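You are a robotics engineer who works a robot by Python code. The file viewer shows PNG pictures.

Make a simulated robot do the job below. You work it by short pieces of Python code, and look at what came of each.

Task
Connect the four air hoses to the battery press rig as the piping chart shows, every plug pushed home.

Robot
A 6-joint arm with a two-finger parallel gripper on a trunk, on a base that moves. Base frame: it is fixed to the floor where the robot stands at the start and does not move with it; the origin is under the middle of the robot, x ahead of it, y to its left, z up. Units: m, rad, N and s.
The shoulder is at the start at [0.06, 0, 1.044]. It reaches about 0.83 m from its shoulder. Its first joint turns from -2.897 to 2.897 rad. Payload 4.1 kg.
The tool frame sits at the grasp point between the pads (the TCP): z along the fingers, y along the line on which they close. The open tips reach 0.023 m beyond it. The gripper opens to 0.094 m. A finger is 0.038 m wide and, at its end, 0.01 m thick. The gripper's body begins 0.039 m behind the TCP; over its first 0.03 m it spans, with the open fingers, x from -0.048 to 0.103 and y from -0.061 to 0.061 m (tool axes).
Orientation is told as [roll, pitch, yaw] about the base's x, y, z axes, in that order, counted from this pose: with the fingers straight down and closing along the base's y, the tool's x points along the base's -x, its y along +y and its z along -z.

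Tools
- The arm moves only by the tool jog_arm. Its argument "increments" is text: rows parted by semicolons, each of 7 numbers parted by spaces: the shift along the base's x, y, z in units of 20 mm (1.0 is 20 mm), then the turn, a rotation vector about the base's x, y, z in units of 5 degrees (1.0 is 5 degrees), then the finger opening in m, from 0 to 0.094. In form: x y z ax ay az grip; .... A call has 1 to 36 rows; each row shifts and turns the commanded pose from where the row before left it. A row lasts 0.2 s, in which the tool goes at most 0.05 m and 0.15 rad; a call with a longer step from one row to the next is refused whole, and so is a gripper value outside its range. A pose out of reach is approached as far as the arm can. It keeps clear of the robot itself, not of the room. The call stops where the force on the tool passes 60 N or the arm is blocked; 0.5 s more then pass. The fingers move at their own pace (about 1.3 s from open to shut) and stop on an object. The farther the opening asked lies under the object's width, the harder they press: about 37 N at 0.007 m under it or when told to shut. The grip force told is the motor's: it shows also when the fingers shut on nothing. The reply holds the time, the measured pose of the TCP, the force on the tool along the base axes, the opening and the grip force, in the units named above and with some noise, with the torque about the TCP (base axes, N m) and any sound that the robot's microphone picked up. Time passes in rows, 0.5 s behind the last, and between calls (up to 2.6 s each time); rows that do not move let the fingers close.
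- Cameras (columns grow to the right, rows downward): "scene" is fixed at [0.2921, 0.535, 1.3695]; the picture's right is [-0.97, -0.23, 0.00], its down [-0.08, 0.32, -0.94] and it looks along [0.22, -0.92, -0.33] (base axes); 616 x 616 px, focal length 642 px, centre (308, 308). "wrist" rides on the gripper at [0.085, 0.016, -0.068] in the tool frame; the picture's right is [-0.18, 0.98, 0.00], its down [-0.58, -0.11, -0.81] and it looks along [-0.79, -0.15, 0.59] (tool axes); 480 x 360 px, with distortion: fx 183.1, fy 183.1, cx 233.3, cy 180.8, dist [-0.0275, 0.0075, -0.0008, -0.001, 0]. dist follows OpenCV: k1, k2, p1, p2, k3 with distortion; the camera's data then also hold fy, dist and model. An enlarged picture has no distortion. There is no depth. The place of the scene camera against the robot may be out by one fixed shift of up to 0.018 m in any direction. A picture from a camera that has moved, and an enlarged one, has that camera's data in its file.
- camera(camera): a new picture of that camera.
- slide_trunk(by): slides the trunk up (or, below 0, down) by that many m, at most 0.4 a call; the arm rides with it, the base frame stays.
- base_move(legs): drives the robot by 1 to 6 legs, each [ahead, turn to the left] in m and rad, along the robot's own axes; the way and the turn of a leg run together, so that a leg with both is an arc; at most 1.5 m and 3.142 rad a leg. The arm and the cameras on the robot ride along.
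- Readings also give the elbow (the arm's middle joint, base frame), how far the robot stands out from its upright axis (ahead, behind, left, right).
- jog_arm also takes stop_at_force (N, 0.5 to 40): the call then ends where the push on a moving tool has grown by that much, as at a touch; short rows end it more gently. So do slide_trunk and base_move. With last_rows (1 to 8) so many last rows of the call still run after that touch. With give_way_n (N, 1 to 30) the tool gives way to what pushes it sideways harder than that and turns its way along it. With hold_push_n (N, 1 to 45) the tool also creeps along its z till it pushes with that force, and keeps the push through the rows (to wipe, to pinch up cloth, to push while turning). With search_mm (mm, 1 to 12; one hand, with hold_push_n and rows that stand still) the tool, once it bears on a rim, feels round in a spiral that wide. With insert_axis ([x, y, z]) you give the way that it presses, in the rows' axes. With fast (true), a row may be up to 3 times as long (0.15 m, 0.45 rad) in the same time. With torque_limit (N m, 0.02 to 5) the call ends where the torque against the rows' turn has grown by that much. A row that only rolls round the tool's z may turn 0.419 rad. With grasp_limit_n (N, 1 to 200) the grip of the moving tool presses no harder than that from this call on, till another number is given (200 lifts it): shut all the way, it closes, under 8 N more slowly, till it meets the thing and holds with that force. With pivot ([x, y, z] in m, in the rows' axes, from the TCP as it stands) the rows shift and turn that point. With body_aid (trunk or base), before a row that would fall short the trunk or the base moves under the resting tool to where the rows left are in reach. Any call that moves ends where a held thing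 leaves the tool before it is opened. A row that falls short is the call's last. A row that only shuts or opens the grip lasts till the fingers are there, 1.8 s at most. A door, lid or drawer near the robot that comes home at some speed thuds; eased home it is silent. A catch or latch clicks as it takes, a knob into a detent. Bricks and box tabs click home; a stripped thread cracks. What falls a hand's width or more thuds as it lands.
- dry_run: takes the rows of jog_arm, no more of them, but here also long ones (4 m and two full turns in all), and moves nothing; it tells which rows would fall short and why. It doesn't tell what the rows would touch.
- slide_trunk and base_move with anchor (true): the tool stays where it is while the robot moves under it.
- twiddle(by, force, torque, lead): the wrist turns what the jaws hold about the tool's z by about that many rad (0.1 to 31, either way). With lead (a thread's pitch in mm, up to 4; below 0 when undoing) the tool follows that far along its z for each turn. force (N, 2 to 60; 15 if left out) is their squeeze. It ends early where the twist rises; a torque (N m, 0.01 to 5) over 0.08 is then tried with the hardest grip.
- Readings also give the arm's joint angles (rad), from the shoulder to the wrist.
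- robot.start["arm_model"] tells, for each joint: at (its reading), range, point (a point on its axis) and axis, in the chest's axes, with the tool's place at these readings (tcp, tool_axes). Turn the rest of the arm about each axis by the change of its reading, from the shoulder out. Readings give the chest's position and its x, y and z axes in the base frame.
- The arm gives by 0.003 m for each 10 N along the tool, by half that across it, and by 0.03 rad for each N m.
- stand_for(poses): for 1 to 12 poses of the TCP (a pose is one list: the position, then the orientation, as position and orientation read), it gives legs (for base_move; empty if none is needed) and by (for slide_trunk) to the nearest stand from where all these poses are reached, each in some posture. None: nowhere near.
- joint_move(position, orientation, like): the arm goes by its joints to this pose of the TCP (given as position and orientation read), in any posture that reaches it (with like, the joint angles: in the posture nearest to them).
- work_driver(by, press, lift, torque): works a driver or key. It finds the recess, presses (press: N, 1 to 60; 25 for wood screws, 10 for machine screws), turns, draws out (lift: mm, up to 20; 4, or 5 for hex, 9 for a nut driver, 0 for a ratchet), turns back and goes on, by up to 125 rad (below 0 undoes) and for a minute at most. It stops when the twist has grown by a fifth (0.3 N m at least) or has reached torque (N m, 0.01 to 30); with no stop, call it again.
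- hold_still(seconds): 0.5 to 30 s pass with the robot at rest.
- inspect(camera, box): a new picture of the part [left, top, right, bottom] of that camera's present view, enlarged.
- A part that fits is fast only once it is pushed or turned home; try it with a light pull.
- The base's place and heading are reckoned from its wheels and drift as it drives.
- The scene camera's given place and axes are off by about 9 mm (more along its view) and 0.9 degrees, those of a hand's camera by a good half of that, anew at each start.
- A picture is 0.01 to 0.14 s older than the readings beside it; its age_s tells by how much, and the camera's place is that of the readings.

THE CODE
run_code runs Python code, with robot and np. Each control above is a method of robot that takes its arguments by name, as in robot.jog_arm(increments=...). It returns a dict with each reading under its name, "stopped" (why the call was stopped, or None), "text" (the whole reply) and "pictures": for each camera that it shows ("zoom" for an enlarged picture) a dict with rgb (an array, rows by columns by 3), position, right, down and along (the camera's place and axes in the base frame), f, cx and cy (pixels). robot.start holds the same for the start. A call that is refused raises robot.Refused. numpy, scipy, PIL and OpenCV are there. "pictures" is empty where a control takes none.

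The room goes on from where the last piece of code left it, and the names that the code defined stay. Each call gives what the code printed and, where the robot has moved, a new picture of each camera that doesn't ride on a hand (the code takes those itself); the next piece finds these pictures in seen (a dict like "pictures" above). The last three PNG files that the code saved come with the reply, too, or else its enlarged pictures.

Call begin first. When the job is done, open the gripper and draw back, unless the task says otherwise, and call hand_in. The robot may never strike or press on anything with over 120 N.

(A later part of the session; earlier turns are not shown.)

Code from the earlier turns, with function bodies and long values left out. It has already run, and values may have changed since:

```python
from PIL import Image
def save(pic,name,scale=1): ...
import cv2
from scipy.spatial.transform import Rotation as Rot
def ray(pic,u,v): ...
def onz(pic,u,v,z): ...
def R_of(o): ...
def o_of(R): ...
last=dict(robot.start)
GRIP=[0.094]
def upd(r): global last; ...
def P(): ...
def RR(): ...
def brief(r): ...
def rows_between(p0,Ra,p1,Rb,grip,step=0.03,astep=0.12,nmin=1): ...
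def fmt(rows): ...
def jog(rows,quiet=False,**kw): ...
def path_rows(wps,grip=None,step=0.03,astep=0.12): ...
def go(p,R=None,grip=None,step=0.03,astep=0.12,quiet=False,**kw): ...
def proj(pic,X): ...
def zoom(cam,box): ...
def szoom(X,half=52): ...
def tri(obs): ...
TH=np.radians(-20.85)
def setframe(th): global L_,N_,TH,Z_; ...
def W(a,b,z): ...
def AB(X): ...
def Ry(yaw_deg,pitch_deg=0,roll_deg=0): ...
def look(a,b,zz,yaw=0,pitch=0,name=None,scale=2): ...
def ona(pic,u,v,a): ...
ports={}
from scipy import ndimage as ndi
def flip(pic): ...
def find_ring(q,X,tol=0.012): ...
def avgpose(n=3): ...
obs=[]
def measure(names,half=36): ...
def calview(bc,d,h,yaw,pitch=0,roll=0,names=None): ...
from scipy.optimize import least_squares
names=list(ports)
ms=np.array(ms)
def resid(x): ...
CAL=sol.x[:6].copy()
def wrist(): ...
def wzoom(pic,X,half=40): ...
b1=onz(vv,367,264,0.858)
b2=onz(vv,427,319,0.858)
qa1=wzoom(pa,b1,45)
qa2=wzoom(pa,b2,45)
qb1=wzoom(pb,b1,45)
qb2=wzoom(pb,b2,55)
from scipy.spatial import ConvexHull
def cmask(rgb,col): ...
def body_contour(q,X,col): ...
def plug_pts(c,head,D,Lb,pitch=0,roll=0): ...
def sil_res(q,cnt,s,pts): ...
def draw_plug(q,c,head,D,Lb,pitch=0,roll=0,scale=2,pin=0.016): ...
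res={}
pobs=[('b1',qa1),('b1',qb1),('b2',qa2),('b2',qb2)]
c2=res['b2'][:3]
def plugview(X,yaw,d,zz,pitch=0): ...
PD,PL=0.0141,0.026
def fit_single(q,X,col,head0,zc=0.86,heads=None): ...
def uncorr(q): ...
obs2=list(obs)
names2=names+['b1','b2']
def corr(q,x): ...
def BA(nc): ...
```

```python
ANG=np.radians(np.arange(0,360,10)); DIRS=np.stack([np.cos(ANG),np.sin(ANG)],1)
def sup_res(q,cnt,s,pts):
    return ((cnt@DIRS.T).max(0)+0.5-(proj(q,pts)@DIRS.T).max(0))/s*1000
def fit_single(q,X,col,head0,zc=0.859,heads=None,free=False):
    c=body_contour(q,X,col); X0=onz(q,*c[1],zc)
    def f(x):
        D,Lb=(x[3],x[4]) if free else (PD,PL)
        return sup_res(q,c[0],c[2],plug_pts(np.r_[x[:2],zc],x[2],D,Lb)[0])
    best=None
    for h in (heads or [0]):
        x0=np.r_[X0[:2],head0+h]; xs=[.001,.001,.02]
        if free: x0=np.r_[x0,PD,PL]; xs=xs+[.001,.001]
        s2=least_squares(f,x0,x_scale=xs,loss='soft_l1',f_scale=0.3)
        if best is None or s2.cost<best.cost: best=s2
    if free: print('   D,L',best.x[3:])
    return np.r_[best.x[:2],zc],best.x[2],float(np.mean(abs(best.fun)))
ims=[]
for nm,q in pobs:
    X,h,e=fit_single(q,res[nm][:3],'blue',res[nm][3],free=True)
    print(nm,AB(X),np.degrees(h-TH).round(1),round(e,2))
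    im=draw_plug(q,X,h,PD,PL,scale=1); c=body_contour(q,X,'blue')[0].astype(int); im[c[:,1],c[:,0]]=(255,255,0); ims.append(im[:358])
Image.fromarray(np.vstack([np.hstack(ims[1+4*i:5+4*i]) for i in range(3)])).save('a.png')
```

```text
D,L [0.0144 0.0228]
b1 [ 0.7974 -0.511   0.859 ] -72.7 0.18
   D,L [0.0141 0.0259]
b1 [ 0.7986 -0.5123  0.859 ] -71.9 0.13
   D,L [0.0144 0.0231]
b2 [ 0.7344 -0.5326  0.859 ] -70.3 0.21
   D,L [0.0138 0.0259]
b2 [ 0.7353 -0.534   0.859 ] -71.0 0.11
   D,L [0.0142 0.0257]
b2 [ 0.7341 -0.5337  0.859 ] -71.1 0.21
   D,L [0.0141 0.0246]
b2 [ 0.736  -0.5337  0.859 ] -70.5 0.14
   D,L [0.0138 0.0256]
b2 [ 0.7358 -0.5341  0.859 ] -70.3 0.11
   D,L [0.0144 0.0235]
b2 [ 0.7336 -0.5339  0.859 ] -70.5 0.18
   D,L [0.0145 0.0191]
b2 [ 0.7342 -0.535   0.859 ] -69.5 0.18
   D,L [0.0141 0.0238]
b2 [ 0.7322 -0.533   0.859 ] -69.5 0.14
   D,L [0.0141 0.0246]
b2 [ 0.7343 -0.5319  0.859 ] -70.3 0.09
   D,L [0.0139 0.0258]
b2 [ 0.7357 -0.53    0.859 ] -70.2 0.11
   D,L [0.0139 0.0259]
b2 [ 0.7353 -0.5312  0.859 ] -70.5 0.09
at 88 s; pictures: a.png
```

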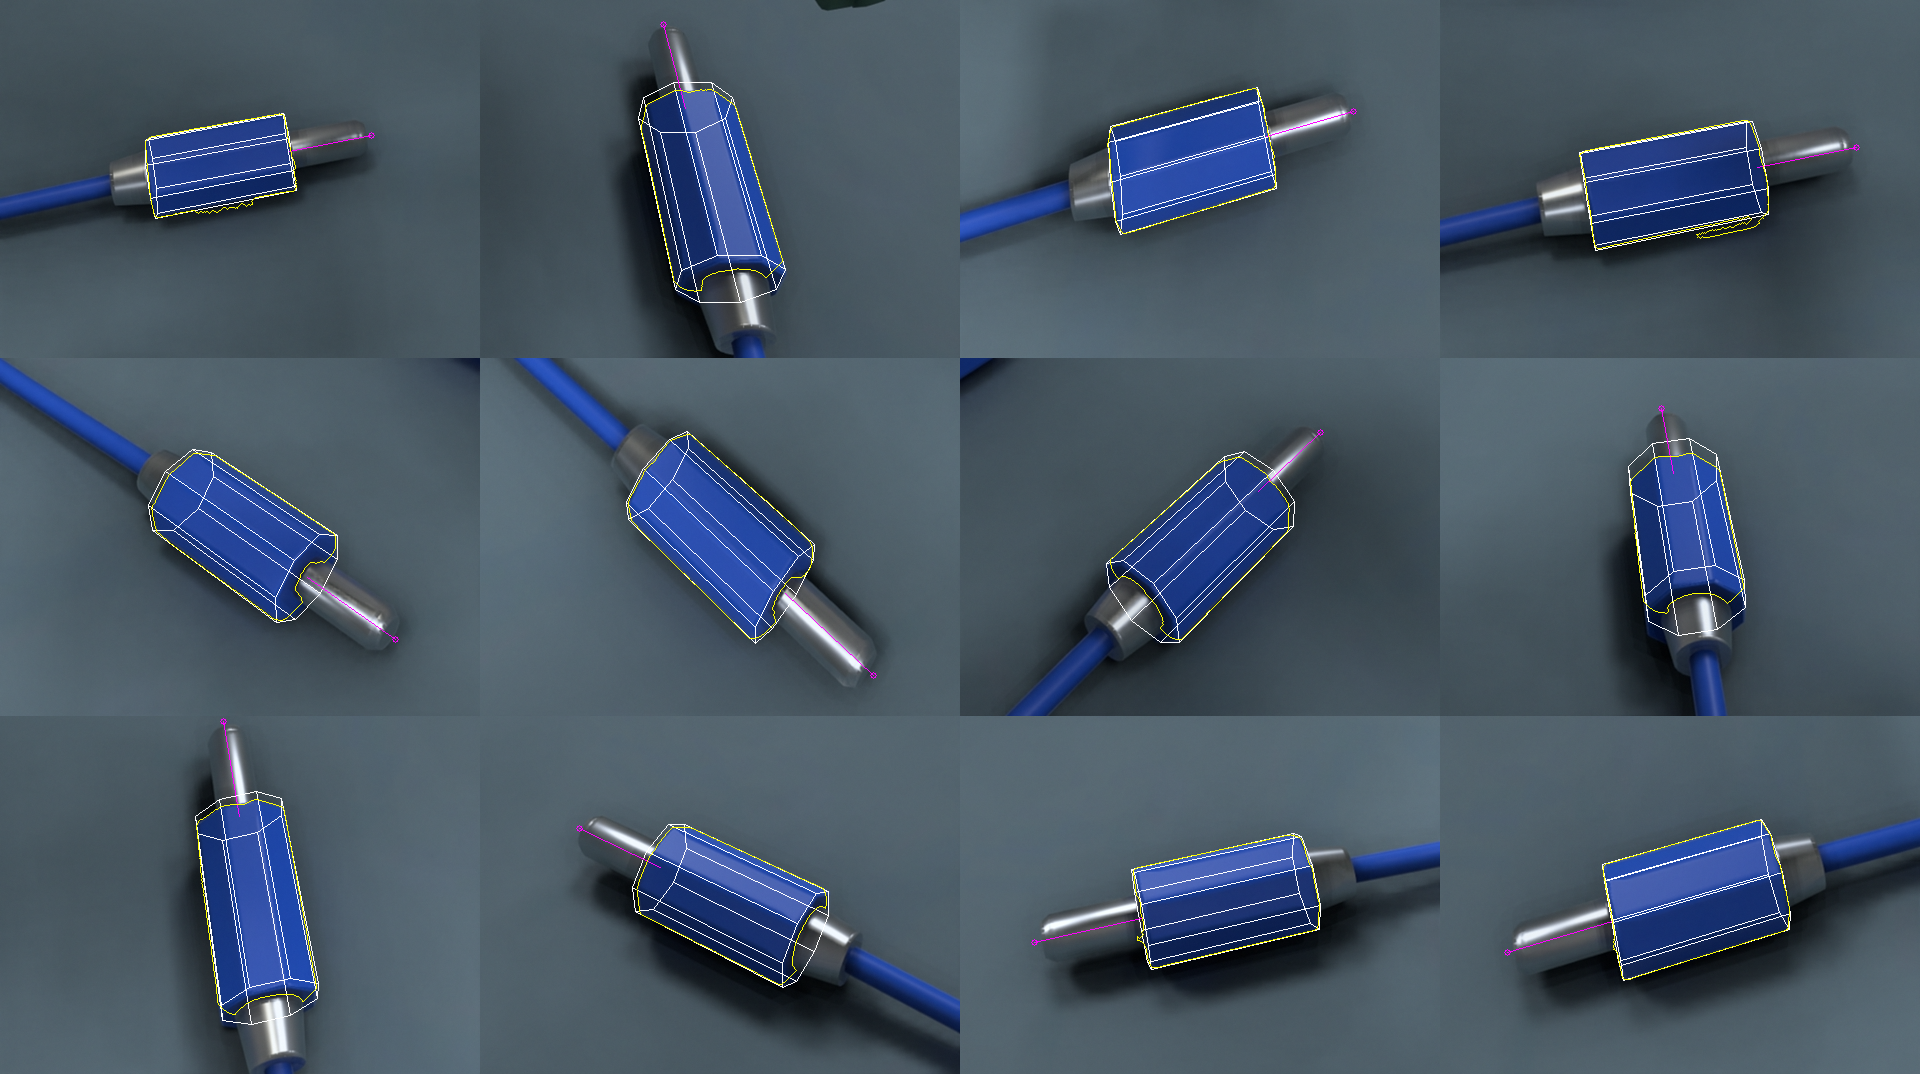

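```python
def body_contour(q,X,col):
    s=q['f']/((np.array(X)-q['position'])@q['along'])
    m0=cmask(q['rgb'],col)
    if col=='blue':
        r=q['rgb'].astype(float); m0&=(r[...,2]-r[...,0]>22)
    m=ndi.binary_opening(ndi.binary_closing(m0,iterations=1),iterations=1)
    k=int(0.0075*s)|1
    ker=cv2.getStructuringElement(cv2.MORPH_ELLIPSE,(k,k))
    core=cv2.morphologyEx(ndi.binary_closing(m,iterations=3).astype('uint8'),cv2.MORPH_OPEN,ker)
    lab,n=ndi.label(core)
    if n==0: return None
    uv=proj(q,X)[0]
    cs=ndi.center_of_mass(core,lab,range(1,n+1)); i=int(np.argmin([np.hypot(c[1]-uv[0],c[0]-uv[1]) for c in cs]))+1
    reg=ndi.binary_dilation(lab==i,iterations=max(2,int(0.007*s)),mask=m|(lab==i))&m
    ys,xs=np.nonzero(reg); pts=np.stack([xs,ys],1).astype(float)
    cnt=pts[ConvexHull(pts).vertices]
    return cnt,(cs[i-1][1],cs[i-1][0]),s
PD,PL=0.014,0.0258
obs2=list(obs); ims=[]
for nm,q in pobs:
    X,h,e=fit_single(q,res[nm][:3],'blue',res[nm][3]); u,v=proj(q,X)[0]
    print(nm,AB(X),np.degrees(h-TH).round(1),round(e,2))
    obs2.append((nm,{k:v for k,v in uncorr(q).items() if k!='rgb'},u,v))
    im=draw_plug(q,X,h,PD,PL,scale=1,pin=0.015); ims.append(im[:358])
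Image.fromarray(np.vstack([np.hstack(ims[1+4*i:5+4*i]) for i in range(3)])).save('a.png')
sA=BA(6); sB=BA(9)
```

```text
b1 [ 0.7971 -0.51    0.859 ] -72.1 0.2
b1 [ 0.7987 -0.5123  0.859 ] -72.0 0.09
b2 [ 0.7341 -0.5319  0.859 ] -70.5 0.21
b2 [ 0.7353 -0.534   0.859 ] -71.0 0.12
b2 [ 0.7343 -0.5336  0.859 ] -70.2 0.11
b2 [ 0.7361 -0.5338  0.859 ] -70.7 0.22
b2 [ 0.7358 -0.5341  0.859 ] -70.3 0.11
b2 [ 0.7335 -0.5334  0.859 ] -70.5 0.22
b2 [ 0.7335 -0.5325  0.859 ] -70.4 0.25
b2 [ 0.7321 -0.5321  0.859 ] -70.3 0.12
b2 [ 0.7342 -0.5316  0.859 ] -70.2 0.14
b2 [ 0.7357 -0.53    0.859 ] -70.2 0.09
b2 [ 0.7353 -0.5312  0.859 ] -70.5 0.1
rms 0.536053295303517 cam [-8.4256 -6.0262  1.5863] [-0.4042 -0.1614 -0.2355] []
  A [ 0.903  -0.3362  0.8983]
  P [ 0.9024 -0.3762  0.8987]
  B [ 0.9028 -0.4162  0.8984]
  IN [ 0.9011 -0.6268  0.8995]
  OUT [ 0.9022 -0.5436  0.8991]
  R1 [ 0.9027 -0.1761  0.8986]
  R2 [ 0.9041 -0.2162  0.898 ]
  E [ 0.9029 -0.0467  0.898 ]
  b1 [ 0.7992 -0.5105  0.8573]
  b2 [ 0.7349 -0.5325  0.8578]
[[-0.3 -0.3  0.1 -0.3  0.2 -0.4 -0.4 -0.2 -0.2 -1.6  0.1 -1.2 -0.1]
 [-0.4  0.4 -0.4  0.6  0.1  0.2 -0.7 -0.1  0.5 -0.6  0.4 -0.2 -0.2]]
rms 0.531305013831122 cam [-9.3294 -6.071   2.5378] [-0.4218 -0.1351 -0.2357] [-0.0065 -0.0009  0.0013]
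  A [ 0.903  -0.3362  0.8982]
  P [ 0.9024 -0.3762  0.8986]
  B [ 0.9026 -0.4163  0.8985]
  IN [ 0.9009 -0.6268  0.8996]
  OUT [ 0.9016 -0.5435  0.8996]
  R1 [ 0.9025 -0.1763  0.8987]
  R2 [ 0.9041 -0.2163  0.8979]
  E [ 0.9025 -0.0466  0.8982]
  b1 [ 0.7991 -0.5105  0.8573]
  b2 [ 0.7349 -0.5325  0.8577]
[[-0.3 -0.3  0.2 -0.3  0.2 -0.4 -0.4 -0.2 -0.2 -1.6  0.1 -1.3 -0.1]
 [-0.4  0.4 -0.3  0.7  0.1  0.2 -0.8 -0.1  0.5 -0.6  0.4 -0.2 -0.1]]
at 88 s; pictures: a.png
```

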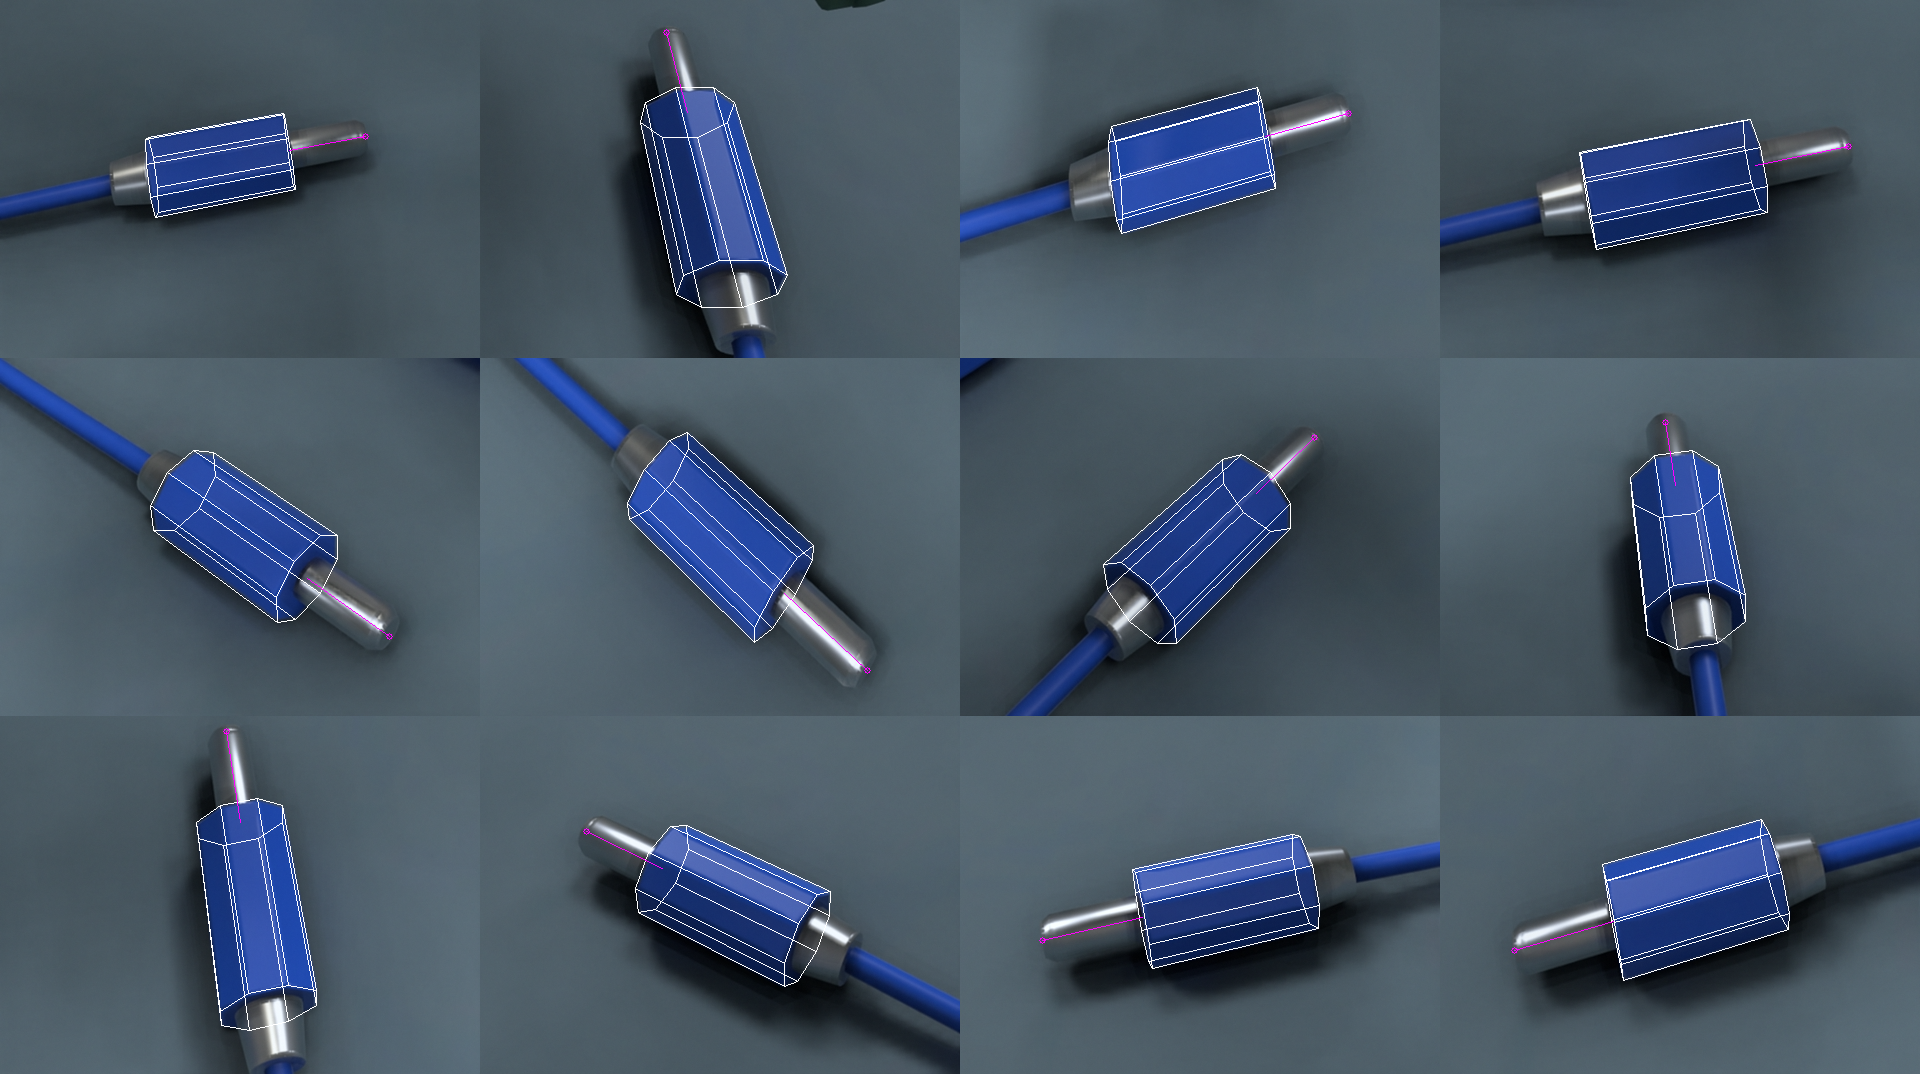

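```python
CAL=sA.x[:6].copy()
for i,n in enumerate(names):
    X=AB(sA.x[6+3*i:][:3]); ports[n]=W(0.5*X[0]+0.5*0.9025,X[1],0.5*X[2]+0.5*0.8986)
jog(path_rows([(W(0.73,-0.55,0.98),Ry(-90)),(W(0.70,-0.63,0.93),Ry(-70)),(W(0.70,-0.63,0.884),Ry(-70))],grip=0.03))
r=jog([[0,0,-0.05,0,0,0,0.03]]*16,stop_at_force=3)
r=upd(robot.hold_still(seconds=0.5)); brief(r)
go(P()+[0,0,0.1])
go(W(0.78,-0.30,1.0),Ry(30),grip=0.094,quiet=True)
go(W(0.80,-0.29,0.97),Ry(50),quiet=True)
G=W(0.91,-0.196,0.935)
pg=wrist(); g1=wzoom(pg,G,50); save(g1,'a.png',2)
go(W(0.78,-0.196,0.98),Ry(0),quiet=True)
pg=wrist(); g2=wzoom(pg,G,50); save(g2,'b.png',2)
```

```text
t 92.5 pos [0.4296, -0.8389, 0.8821] ori [-0.002, 0.0, -1.581] F [0.2, -0.4, 0.3] T [0.02, 0.0, -0.01] gap 0.0301 gf 0.1 stop None
    joints allow a turn about the tool's z of: [2.443, -3.491]
t 95.5 pos [0.4315, -0.8397, 0.8737] ori [-0.001, -0.001, -1.584] F [0.1, -0.2, 1.8] T [-0.03, -0.02, 0.02] gap 0.0301 gf 0.1 stop stopped in row 13: the force on the tool changed by as much as was asked; the commanded pose now lies on the row's line, as far along as the tool got
    joints allow a turn about the tool's z of: [2.443, -3.491] | stopped in row 13: the force on the tool changed by as much as was asked; the commanded pose now lies on the row's line, as far along as the tool got
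t 96.0 pos [0.4315, -0.8397, 0.8737] ori [-0.001, -0.001, -1.584] F [0.4, 0.3, 1.3] T [-0.02, 0.0, -0.03] gap 0.0301 gf 0.1 stop None
    mean force: [0.57, 0.25, 0.63]
t 97.3 pos [0.4301, -0.8377, 0.9727] ori [-0.001, -0.001, -1.584] F [-0.1, -0.6, -0.1] T [-0.01, 0.02, 0.04] gap 0.0301 gf 0.0 stop None
    joints allow a turn about the tool's z of: [2.443, -3.491]
at 104 s; pictures: scene, a.png, b.png
```

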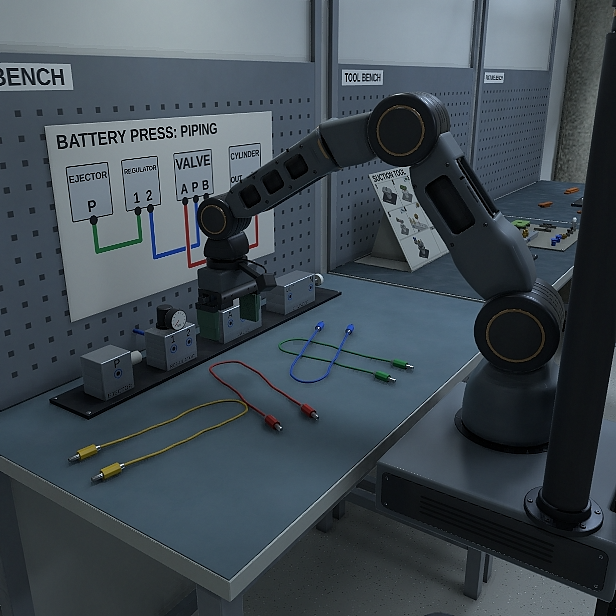

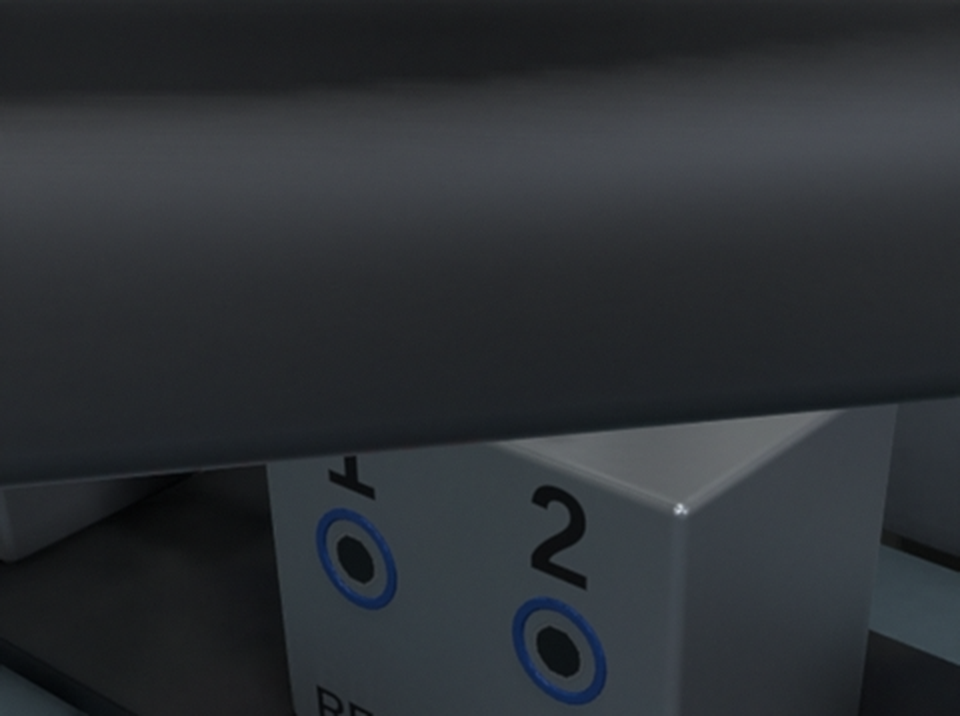

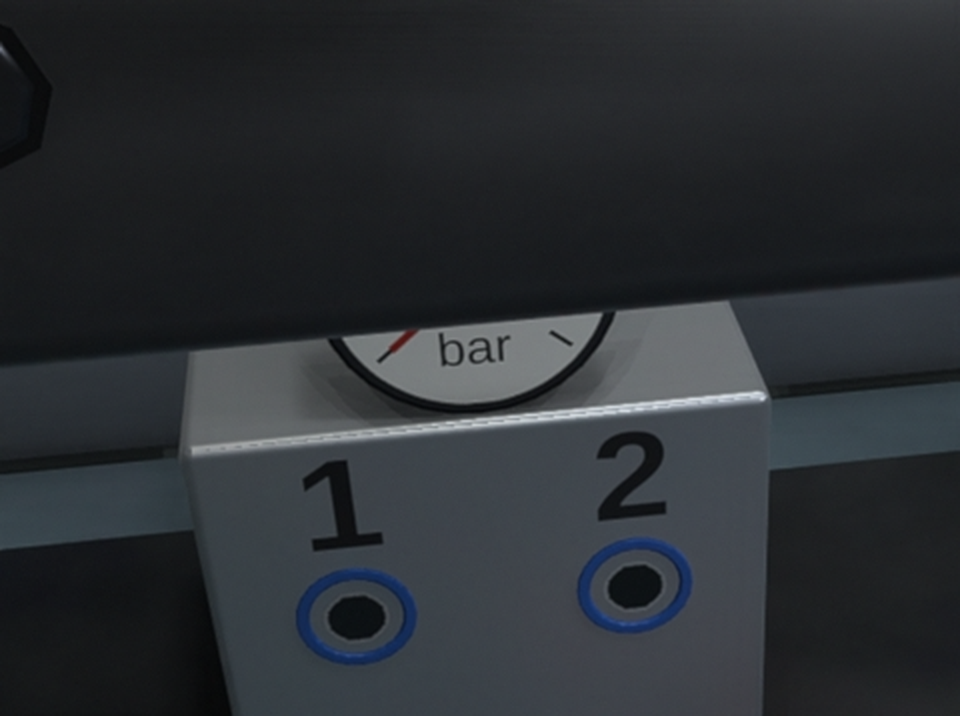

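```python
ZT=0.8507; ZC=ZT+0.007
go(W(0.78,-0.196,1.04),Ry(0),quiet=True)
pg=wrist(); g2=wzoom(pg,G+[0,0,0.01],45); save(g2,'b.png',2)
go(W(0.81,-0.31,1.04),Ry(50),quiet=True)
pg=wrist(); g1=wzoom(pg,G+[0,0,0.01],45); save(g1,'a.png',2)
```

```text
at 107 s; pictures: scene, b.png, a.png
```

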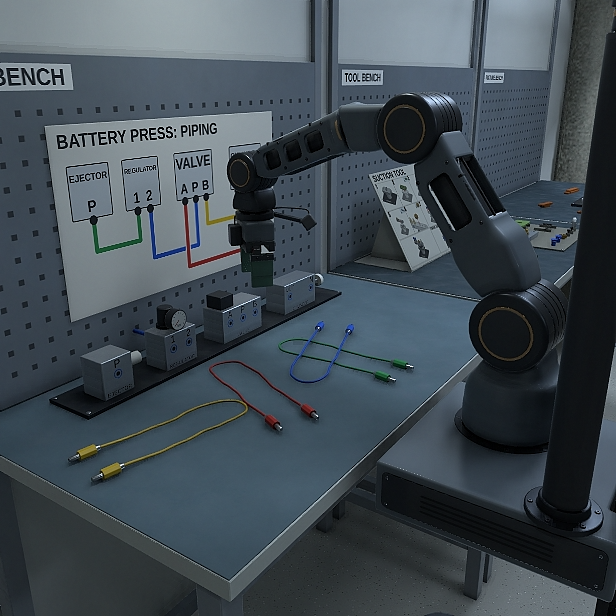

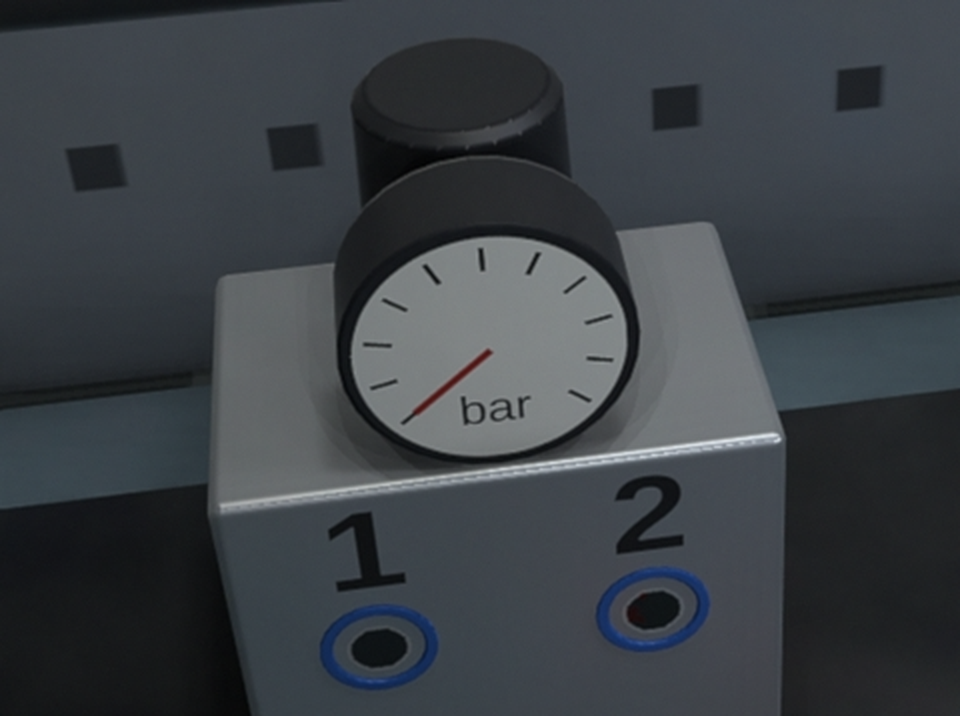

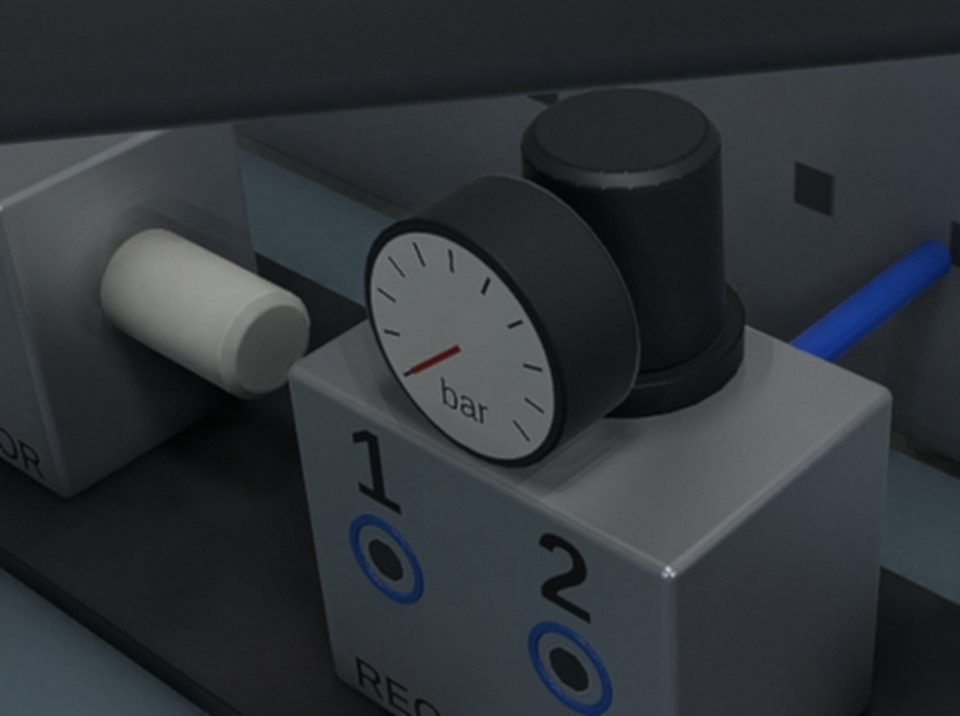

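```python
print('gauge centre',AB(tri([(g2,245,175.5),(g1,229.5,174)])[0]),'top tick',AB(tri([(g2,240.5,124),(g1,244.5,139.5)])[0]),'knob',AB(tri([(g2,228,43),(g1,310,64.5)])[0]))
TILT=7.0
def hvec(h): return np.array([np.cos(h),np.sin(h),0])
def Rh(h,tilt=None): return R_of([0,-np.radians(TILT if tilt is None else tilt),h])
def settle(p,R,tol=0.0007,n=2):
    for i in range(n):
        e=np.array(p)-P(); ea=Rot.from_matrix(R@RR().T).magnitude()
        if np.linalg.norm(e)<tol and ea<0.006: break
        go(p,R,quiet=True)
    return np.array(p)-P()
def locate(X,col,h,tilt=None,name='a.png',heads=None,d=0.025,zz=0.925):
    pic=wrist(); dist=(X-pic['position'])@pic['along']
    q=wzoom(pic,X,np.clip(0.042*183/dist,34,70))
    X2,h2,e=fit_single(q,X,col,h,zc=ZC,heads=heads)
    Image.fromarray(draw_plug(q,X2,h2,PD,PL,scale=2,pin=0.015)).save(name)
    print('plug',AB(X2),'heading',round(np.degrees(h2-TH),1),'err',round(e,2))
    return X2,h2
def hover_pose(X,h,tilt=None,d=0.025,zz=0.925):
    p=np.array(X)-d*hvec(h); p[2]=zz; return p,Rh(h,tilt)
def grasp_pose(X,h,tilt=None,back=0.0025,clear=0.0010):
    t=np.radians(TILT if tilt is None else tilt)
    front=0.019*np.cos(t)+0.023*np.sin(t); low=0.023*np.cos(t)+0.019*np.sin(t)
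    p=np.array(X)+hvec(h)*(PL/2-back-front); p[2]=ZT+low+clear
    return p,Rh(h,tilt)
def descend(X,h,tilt=None,opening=0.03):
    p,R=grasp_pose(X,h,tilt)
    go(p+[0,0,0.025],R,grip=opening,quiet=True)
    jog([[0,0,0,0,0,0,opening]],quiet=True)
    r=go(p+[0,0,0.004],R,step=0.005,quiet=True,stop_at_force=4)
    if r['stopped']: return r
    e=p-P()
    r=go(p,R,step=0.002,quiet=True,stop_at_force=4)
    print('grasp err (along,left,up) mm',np.round([(p-P())@hvec(h)*1e3,(p-P())@hvec(h+np.pi/2)*1e3,(p-P())[2]*1e3],1)); brief(r)
    return r
X=sA.x[6+3*names2.index('b1'):][:3]; h=TH+np.radians(-72)
jog(path_rows([(W(0.78,-0.42,1.0),Ry(-20)),hover_pose(X,h)],grip=0.05),quiet=True)
X,h=locate(X,'blue',h)
descend(X,h)
pic=wrist(); q=wzoom(pic,X,70); save(q,'b.png',2)
```

```text
gauge centre [ 0.9051 -0.1974  0.949 ] top tick [ 0.9121 -0.1979  0.959 ] knob [ 0.9413 -0.1973  0.9684]
plug [ 0.7991 -0.5113  0.8577] heading -72.0 err 0.22
grasp err (along,left,up) mm [ 0.4  1.3 -1.4]
t 114.4 pos [0.5641, -0.7505, 0.8782] ori [0.001, -0.123, -1.62] F [0.5, -0.3, 0.2] T [-0.01, 0.03, 0.03] gap 0.0298 gf 0.0 stop None
    joints allow a turn about the tool's z of: [1.92, -3.84]
at 114 s; pictures: scene, a.png, b.png
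```

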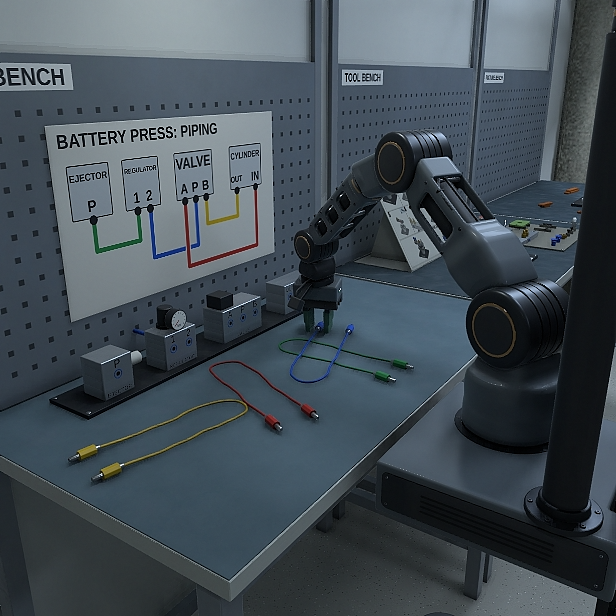

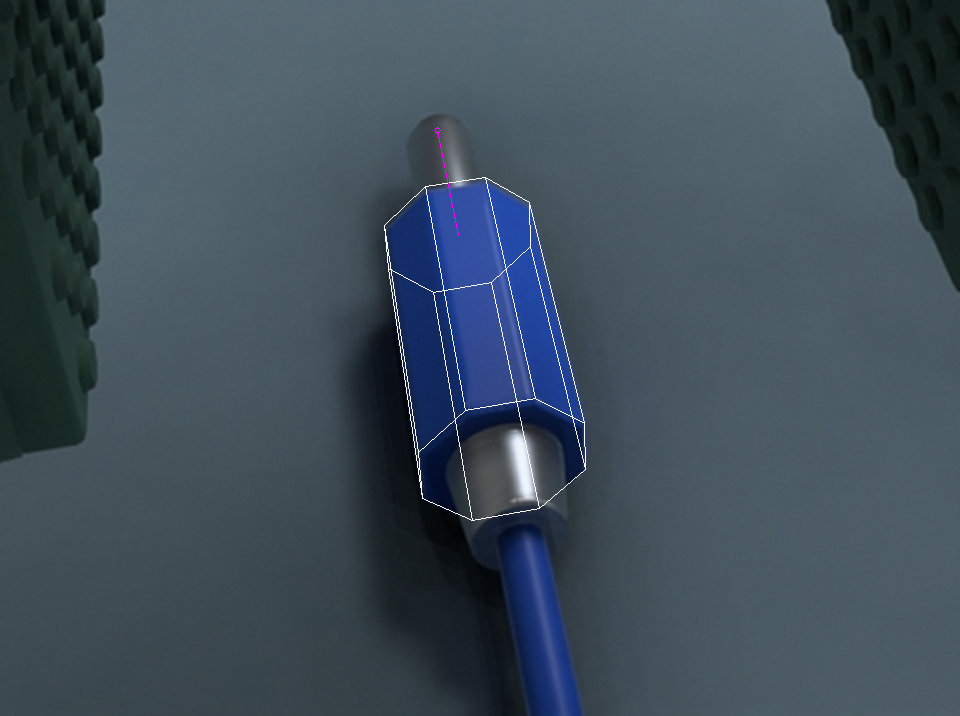

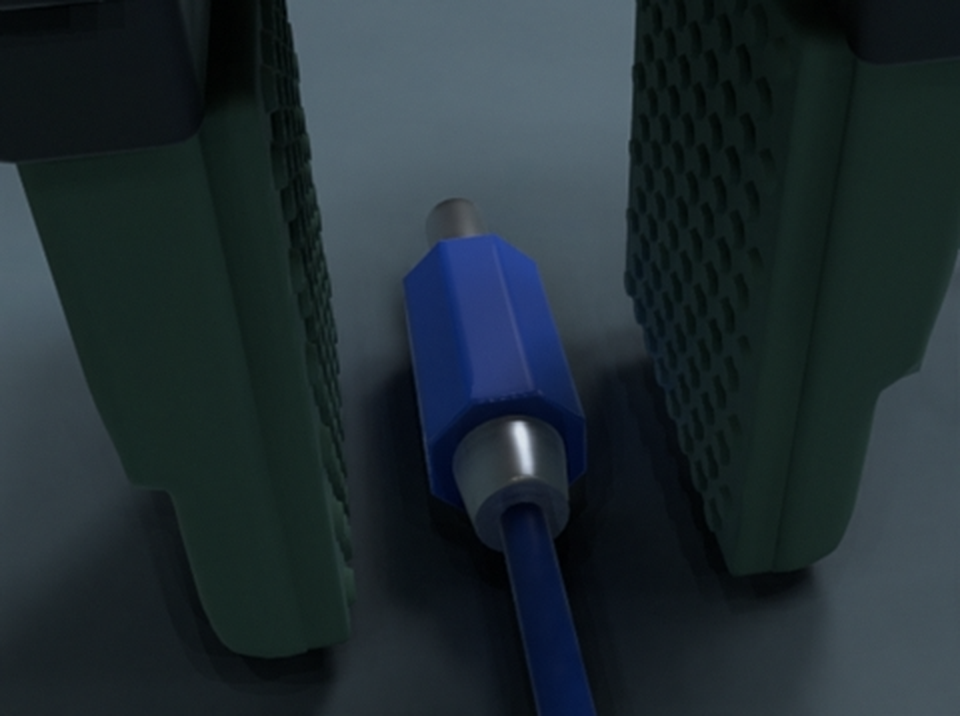

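```python
p,R=grasp_pose(X,h)
go(p,R,step=0.001,stop_at_force=4)
r=jog([[0,0,0,0,0,0,0.0]]); r=jog([[0,0,0,0,0,0,0.0]]*2)
Pg,Rg=P(),RR()
print('plug in tool (expected)',Rg.T@(X-Pg)*1e3)
go(P()+[0,0,0.05],step=0.015)
def inhand(col,tilt=None,name='a.png',c0=None):
    t=np.radians(TILT if tilt is None else tilt)
    R=RR(); p=P()
    # plug frame in tool axes: forward, left, up
    f=np.array([-np.cos(t),0,np.sin(t)]); up=np.array([-np.sin(t),0,-np.cos(t)])
    front=0.019*np.cos(t)+0.023*np.sin(t); low=0.023*np.cos(t)+0.019*np.sin(t)
    if c0 is None: c0=f*(front+0.0025-PL/2)+up*(0.007-low-0.001)
    pic=wrist(); q=wzoom(pic,p+R@c0,45)
    # camera in tool frame, from the fixed mount (free of reading noise)
    qt=dict(q); Cn=Rot.from_rotvec(CAL[3:6]).as_matrix()@CM
    qt['position']=CP+CAL[:3]; qt['right'],qt['down'],qt['along']=Cn[:,0],Cn[:,1],Cn[:,2]
    return qt,c0,f,up
mm=ms.mean(0); CP=mm[:3].copy(); U,_,Vt=np.linalg.svd(mm[3:].reshape(3,3)); CM=U@Vt
qt,c0,f_,up_=inhand('blue')
def tool_plug(c,pitch_t,roll=0,yaw=0):
    ax=np.array([-np.cos(pitch_t)*np.cos(yaw),np.sin(yaw),np.sin(pitch_t)*np.cos(yaw)]); up=np.array([-np.sin(pitch_t),0,-np.cos(pitch_t)]); lt=np.cross(up,ax)
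    an=np.radians(22.5+45*np.arange(8))+roll; Rr=PD/2/np.cos(np.pi/8)
    ring=Rr*(np.outer(np.cos(an),lt)+np.outer(np.sin(an),up))
    return np.vstack([c+ax*PL/2+ring,c-ax*PL/2+ring]),ax
def draw_tool(qt,c,pt,scale=2):
    im=cv2.resize(qt['rgb'].astype('uint8'),None,fx=scale,fy=scale,interpolation=cv2.INTER_CUBIC)
    im=np.clip(im.astype(float)*1.5,0,255).astype('uint8')
    pts,ax=tool_plug(c,pt); uv=((proj(qt,pts)+0.5)*scale-0.5).round().astype(int)
    for i in range(8):
        for a_,b_ in((i,(i+1)%8),(8+i,8+(i+1)%8),(i,i+8)): cv2.line(im,tuple(map(int,uv[a_])),tuple(map(int,uv[b_])),(255,255,255),1)
    up=np.array([-np.sin(pt),0,-np.cos(pt)]); lt=np.cross(up,ax); an=np.linspace(0,2*np.pi,25)
    circ=c+ax*(PL/2+0.0142)+0.0035*(np.outer(np.cos(an),lt)+np.outer(np.sin(an),up))
    cv2.polylines(im,[((proj(qt,circ)+0.5)*scale-0.5).round().astype(np.int32)],True,(255,0,255),1)
    return im
Image.fromarray(draw_tool(qt,c0,np.radians(TILT))).save('a.png'); print(c0*1e3)
z=szoom(P(),52); save(z,'b.png')
```

```text
t 115.0 pos [0.5659, -0.7504, 0.8761] ori [0.001, -0.123, -1.62] F [-0.1, -0.6, 1.1] T [-0.01, -0.01, 0.02] gap 0.0298 gf 0.0 stop None
    joints allow a turn about the tool's z of: [1.92, -3.84]
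t 116.0 pos [0.566, -0.7508, 0.876] ori [0.001, -0.123, -1.62] F [1.2, 0.7, -0.2] T [-0.02, 0.01, 0.01] gap 0.0128 gf 36.2 stop None
    mean force: [0.13, 0.05, 0.41] | joints allow a turn about the tool's z of: [1.92, -3.84]
t 116.5 pos [0.566, -0.7508, 0.876] ori [0.001, -0.123, -1.62] F [-0.3, -0.6, -0.2] T [0.03, -0.01, 0.0] gap 0.0128 gf 36.4 stop None
    mean force: [0.14, 0.12, -0.3] | joints allow a turn about the tool's z of: [1.92, -3.84]
plug in tool (expected) [-9.128  -0.6322 19.5671]
t 117.8 pos [0.5665, -0.7508, 0.9265] ori [0.001, -0.121, -1.62] F [-0.3, -0.2, -0.1] T [-0.01, -0.01, 0.0] gap 0.0128 gf 37.5 stop None
    joints allow a turn about the tool's z of: [2.094, -3.84]
[-8.8444  0.     20.3738]
at 118 s; pictures: scene, a.png, b.png
```

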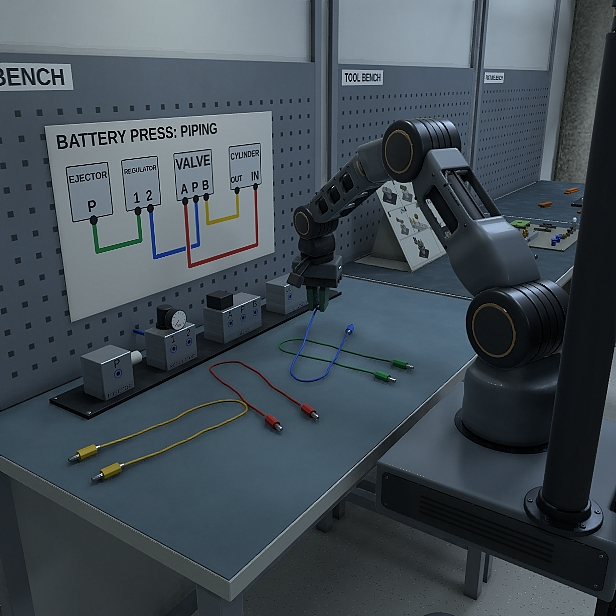

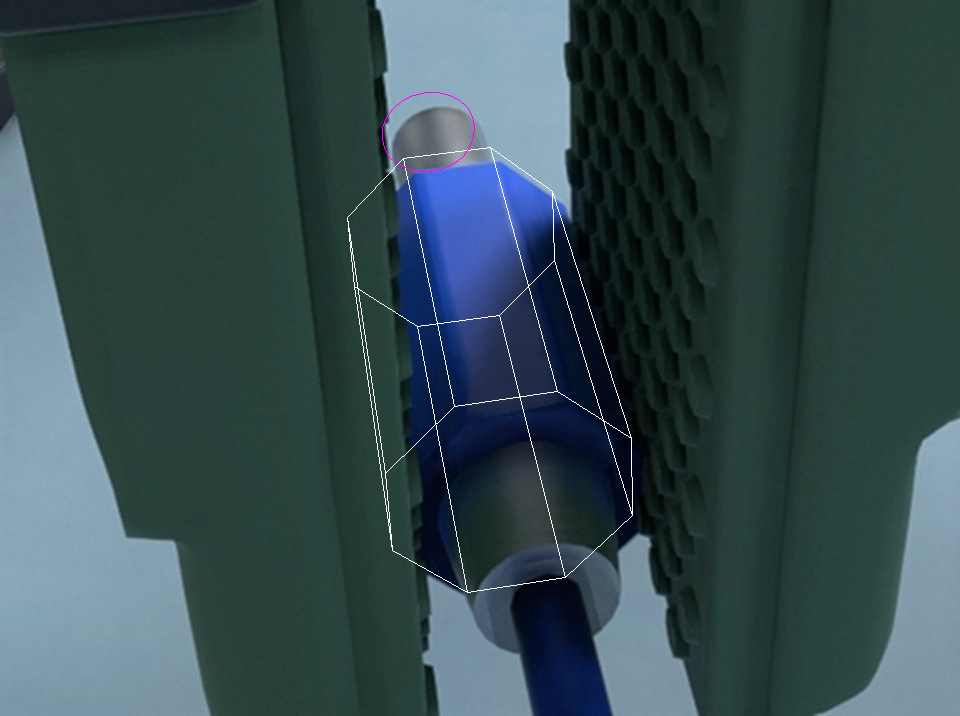

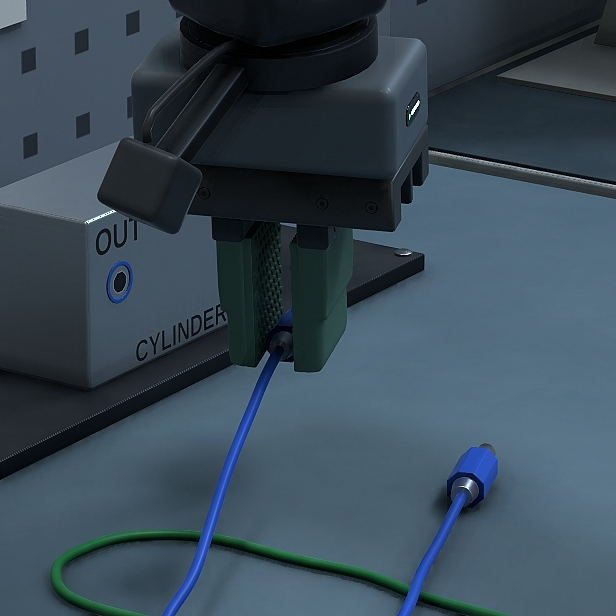

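```python
def port_pose(n,c,gap,tilt=None):
    # TCP pose that puts the pin tip `gap` in front of the port (negative: inside)
    t=np.radians(TILT if tilt is None else tilt); R=Rh(TH,tilt)
    ax=np.array([-np.cos(t),0,np.sin(t)]); tip=c+ax*(PL/2+0.015)
    return ports[n]-N_*gap-R@tip,R
c_in=c0+up_*(-0.0006)+np.array([0,-0.0004,0])
p,R=port_pose('R2',c_in,0.010); print(AB(p))
jog(path_rows([(W(0.80,-0.40,0.94),Rh(TH+np.radians(-40))),(W(0.82,-0.28,0.935),Rh(TH+np.radians(-10))),(p-N_*0.02,R)],step=0.02,astep=0.08))
go(p,R,step=0.005,stop_at_force=4); print(settle(p,R))
def portview(n,c,tilt=None,name='a.png',sname='b.png'):
    t=np.radians(TILT if tilt is None else tilt)
    pic=wrist(); q=wzoom(pic,ports[n]-N_*0.015,42)
    qt=dict(q); Cn=Rot.from_rotvec(CAL[3:6]).as_matrix()@CM
    qt['position']=CP+CAL[:3]; qt['right'],qt['down'],qt['along']=Cn[:,0],Cn[:,1],Cn[:,2]
    im=draw_tool(qt,c,t); an=np.linspace(0,2*np.pi,37)
    circ=ports[n]+0.0085*(np.outer(np.cos(an),L_)+np.outer(np.sin(an),Z_))
    cv2.polylines(im,[((proj(q,circ)+0.5)*2-0.5).round().astype(np.int32)],True,(0,255,0),1)
    Image.fromarray(im).save(name)
    z=szoom(ports[n]-N_*0.02+[0,0,0.01],45); 
    Image.fromarray(np.clip(z['rgb'].astype(float)*1.5,0,255).astype('uint8')).resize((924,924),Image.LANCZOS).save(sname)
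    return q,qt,z
q,qt,z=portview('R2',c_in)
```

```text
[ 0.8542 -0.2158  0.918 ]
t 121.7 pos [0.7025, -0.4982, 0.9183] ori [-0.003, -0.127, -0.36] F [0.8, -0.5, 0.2] T [0.01, 0.01, 0.02] gap 0.0128 gf 36.8 stop None
    joints allow a turn about the tool's z of: [2.793, -3.142]
t 123.2 pos [0.7214, -0.5067, 0.917] ori [0.0, -0.119, -0.364] F [-0.1, -0.1, -0.5] T [0.0, -0.01, 0.03] gap 0.0128 gf 37.0 stop None
    joints allow a turn about the tool's z of: [2.793, -3.142]
[-0.0014 -0.0018  0.001 ]
at 124 s; pictures: scene, a.png, b.png
```

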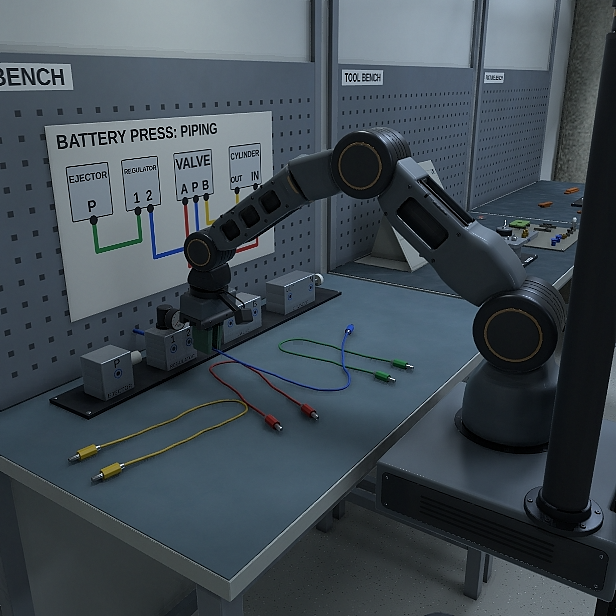

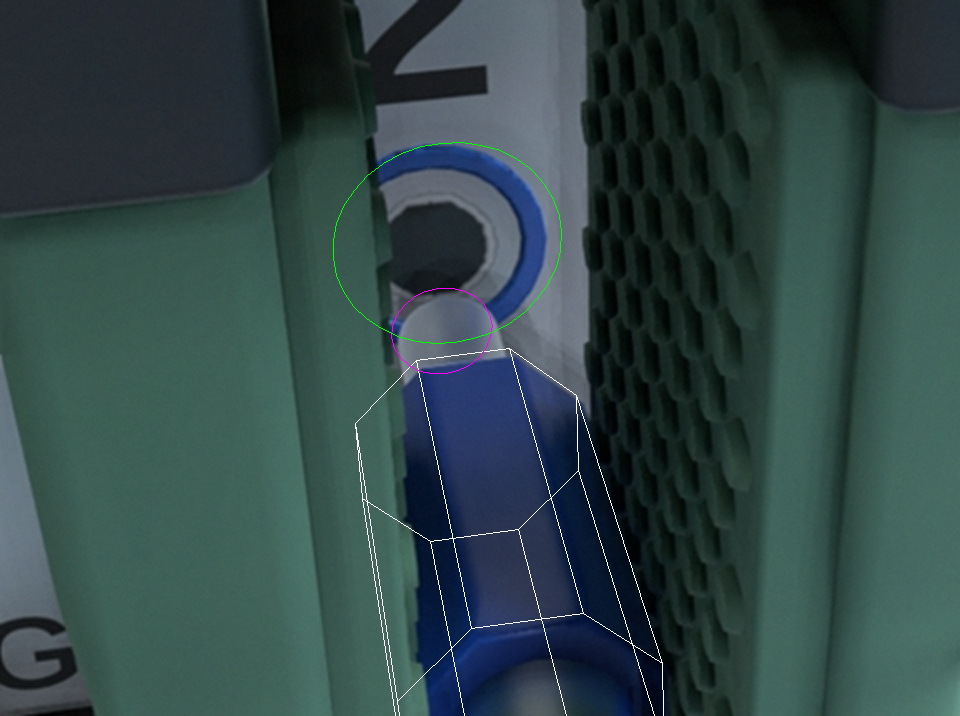

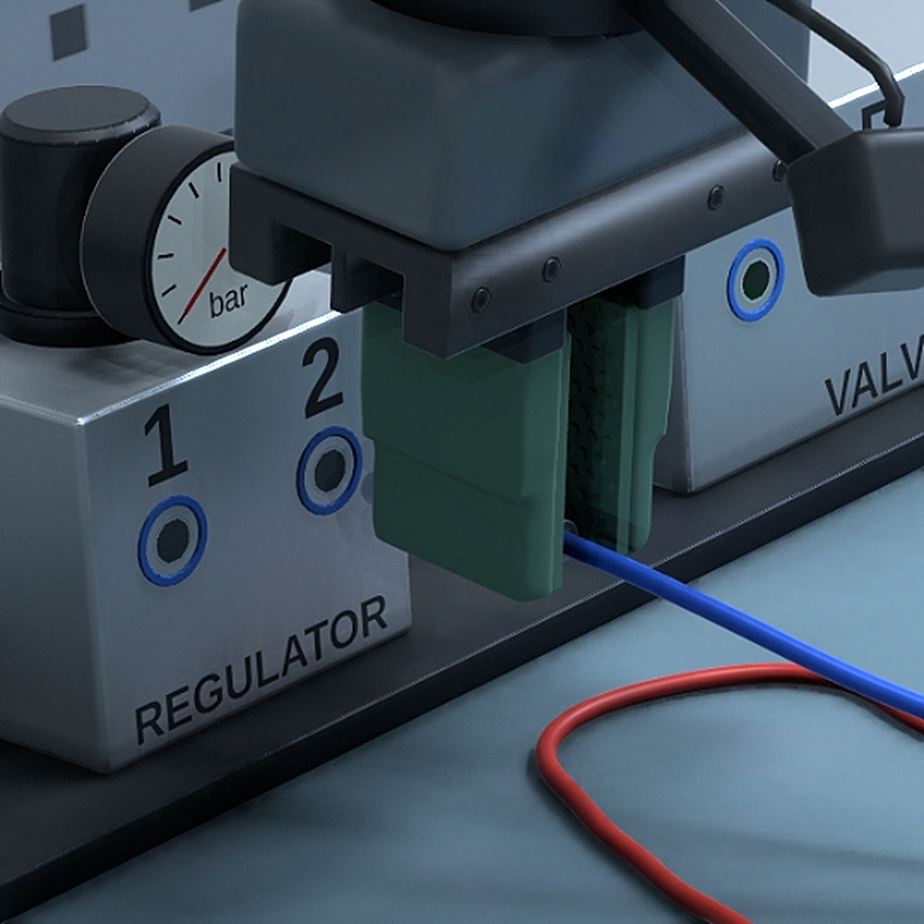

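```python
def port_in_view(n,q,qt,c,tilt=None):
    # returns offset of the port from the plug axis: (ahead of tip, left, up), in metres
    t=np.radians(TILT if tilt is None else tilt); R=RR(); p=P()
    im=q['rgb'].astype(float); bl=(im[...,2]-0.5*(im[...,0]+im[...,1]))/(im[...,2]+20)
    bl=ndi.gaussian_filter(bl,0.6); ys,xs=np.nonzero(bl>0.30)
    d=np.outer((xs-qt['cx'])/qt['f'],qt['right'])+np.outer((ys-qt['cy'])/qt['f'],qt['down'])+qt['along']
    dw=d@R.T; o=p+R@qt['position']
    Xw=o+dw*((ports[n]@N_-o@N_)/(dw@N_))[:,None]
    uv=np.stack([(Xw-ports[n])@L_,(Xw-ports[n])[:,2]],1)*1e3
    # leave out the plug itself
    pts,ax=tool_plug(c,t); hull=ConvexHull(proj(qt,pts)).equations
    keep=((np.stack([xs,ys],1)@hull[:,:2].T+hull[:,2]).max(1)>8)&(np.linalg.norm(uv,axis=1)<13)
    uv=uv[keep]
    s=least_squares(lambda x:np.linalg.norm(uv-x,axis=1)-7.65,[0,0],loss='soft_l1',f_scale=0.9)
    Xp=ports[n]+L_*s.x[0]/1e3+Z_*s.x[1]/1e3
    tip=p+R@(c+ax*(PL/2+0.015)); e=Xp-tip
    rr=np.linalg.norm(uv-s.x,axis=1)
    print('ring px',len(uv),'r',np.percentile(rr,[5,50,95]).round(2),'shift',s.x.round(2),' port from tip (ahead,left,up) mm',np.round([e@N_*1e3,e@L_*1e3,e[2]*1e3],2))
    return np.array([e@N_,e@L_,e[2]])
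def step(a=0,b=0,z=0,n=1,**kw):
    d=(N_*a+L_*b+Z_*z)/n/0.02
    return jog([list(d)+[0,0,0,GRIP[0]]]*n,**kw)
e=port_in_view('R2',q,qt,c_in)
step(0.003,e[1],e[2],n=2,quiet=True)
q,qt,z=portview('R2',c_in); e=port_in_view('R2',q,qt,c_in); print(last['orientation'],TH)
```

```text
ring px 1843 r [6.73 7.62 8.44] shift [ 1.73 -0.23]  port from tip (ahead,left,up) mm [ 9.36 -0.49  0.85]
ring px 1675 r [6.76 7.64 8.45] shift [-0.59  0.85]  port from tip (ahead,left,up) mm [ 7.01 -0.1   0.11]
[-0.001, -0.119, -0.365] -0.3639011490408177
at 125 s; pictures: scene, a.png, b.png
```

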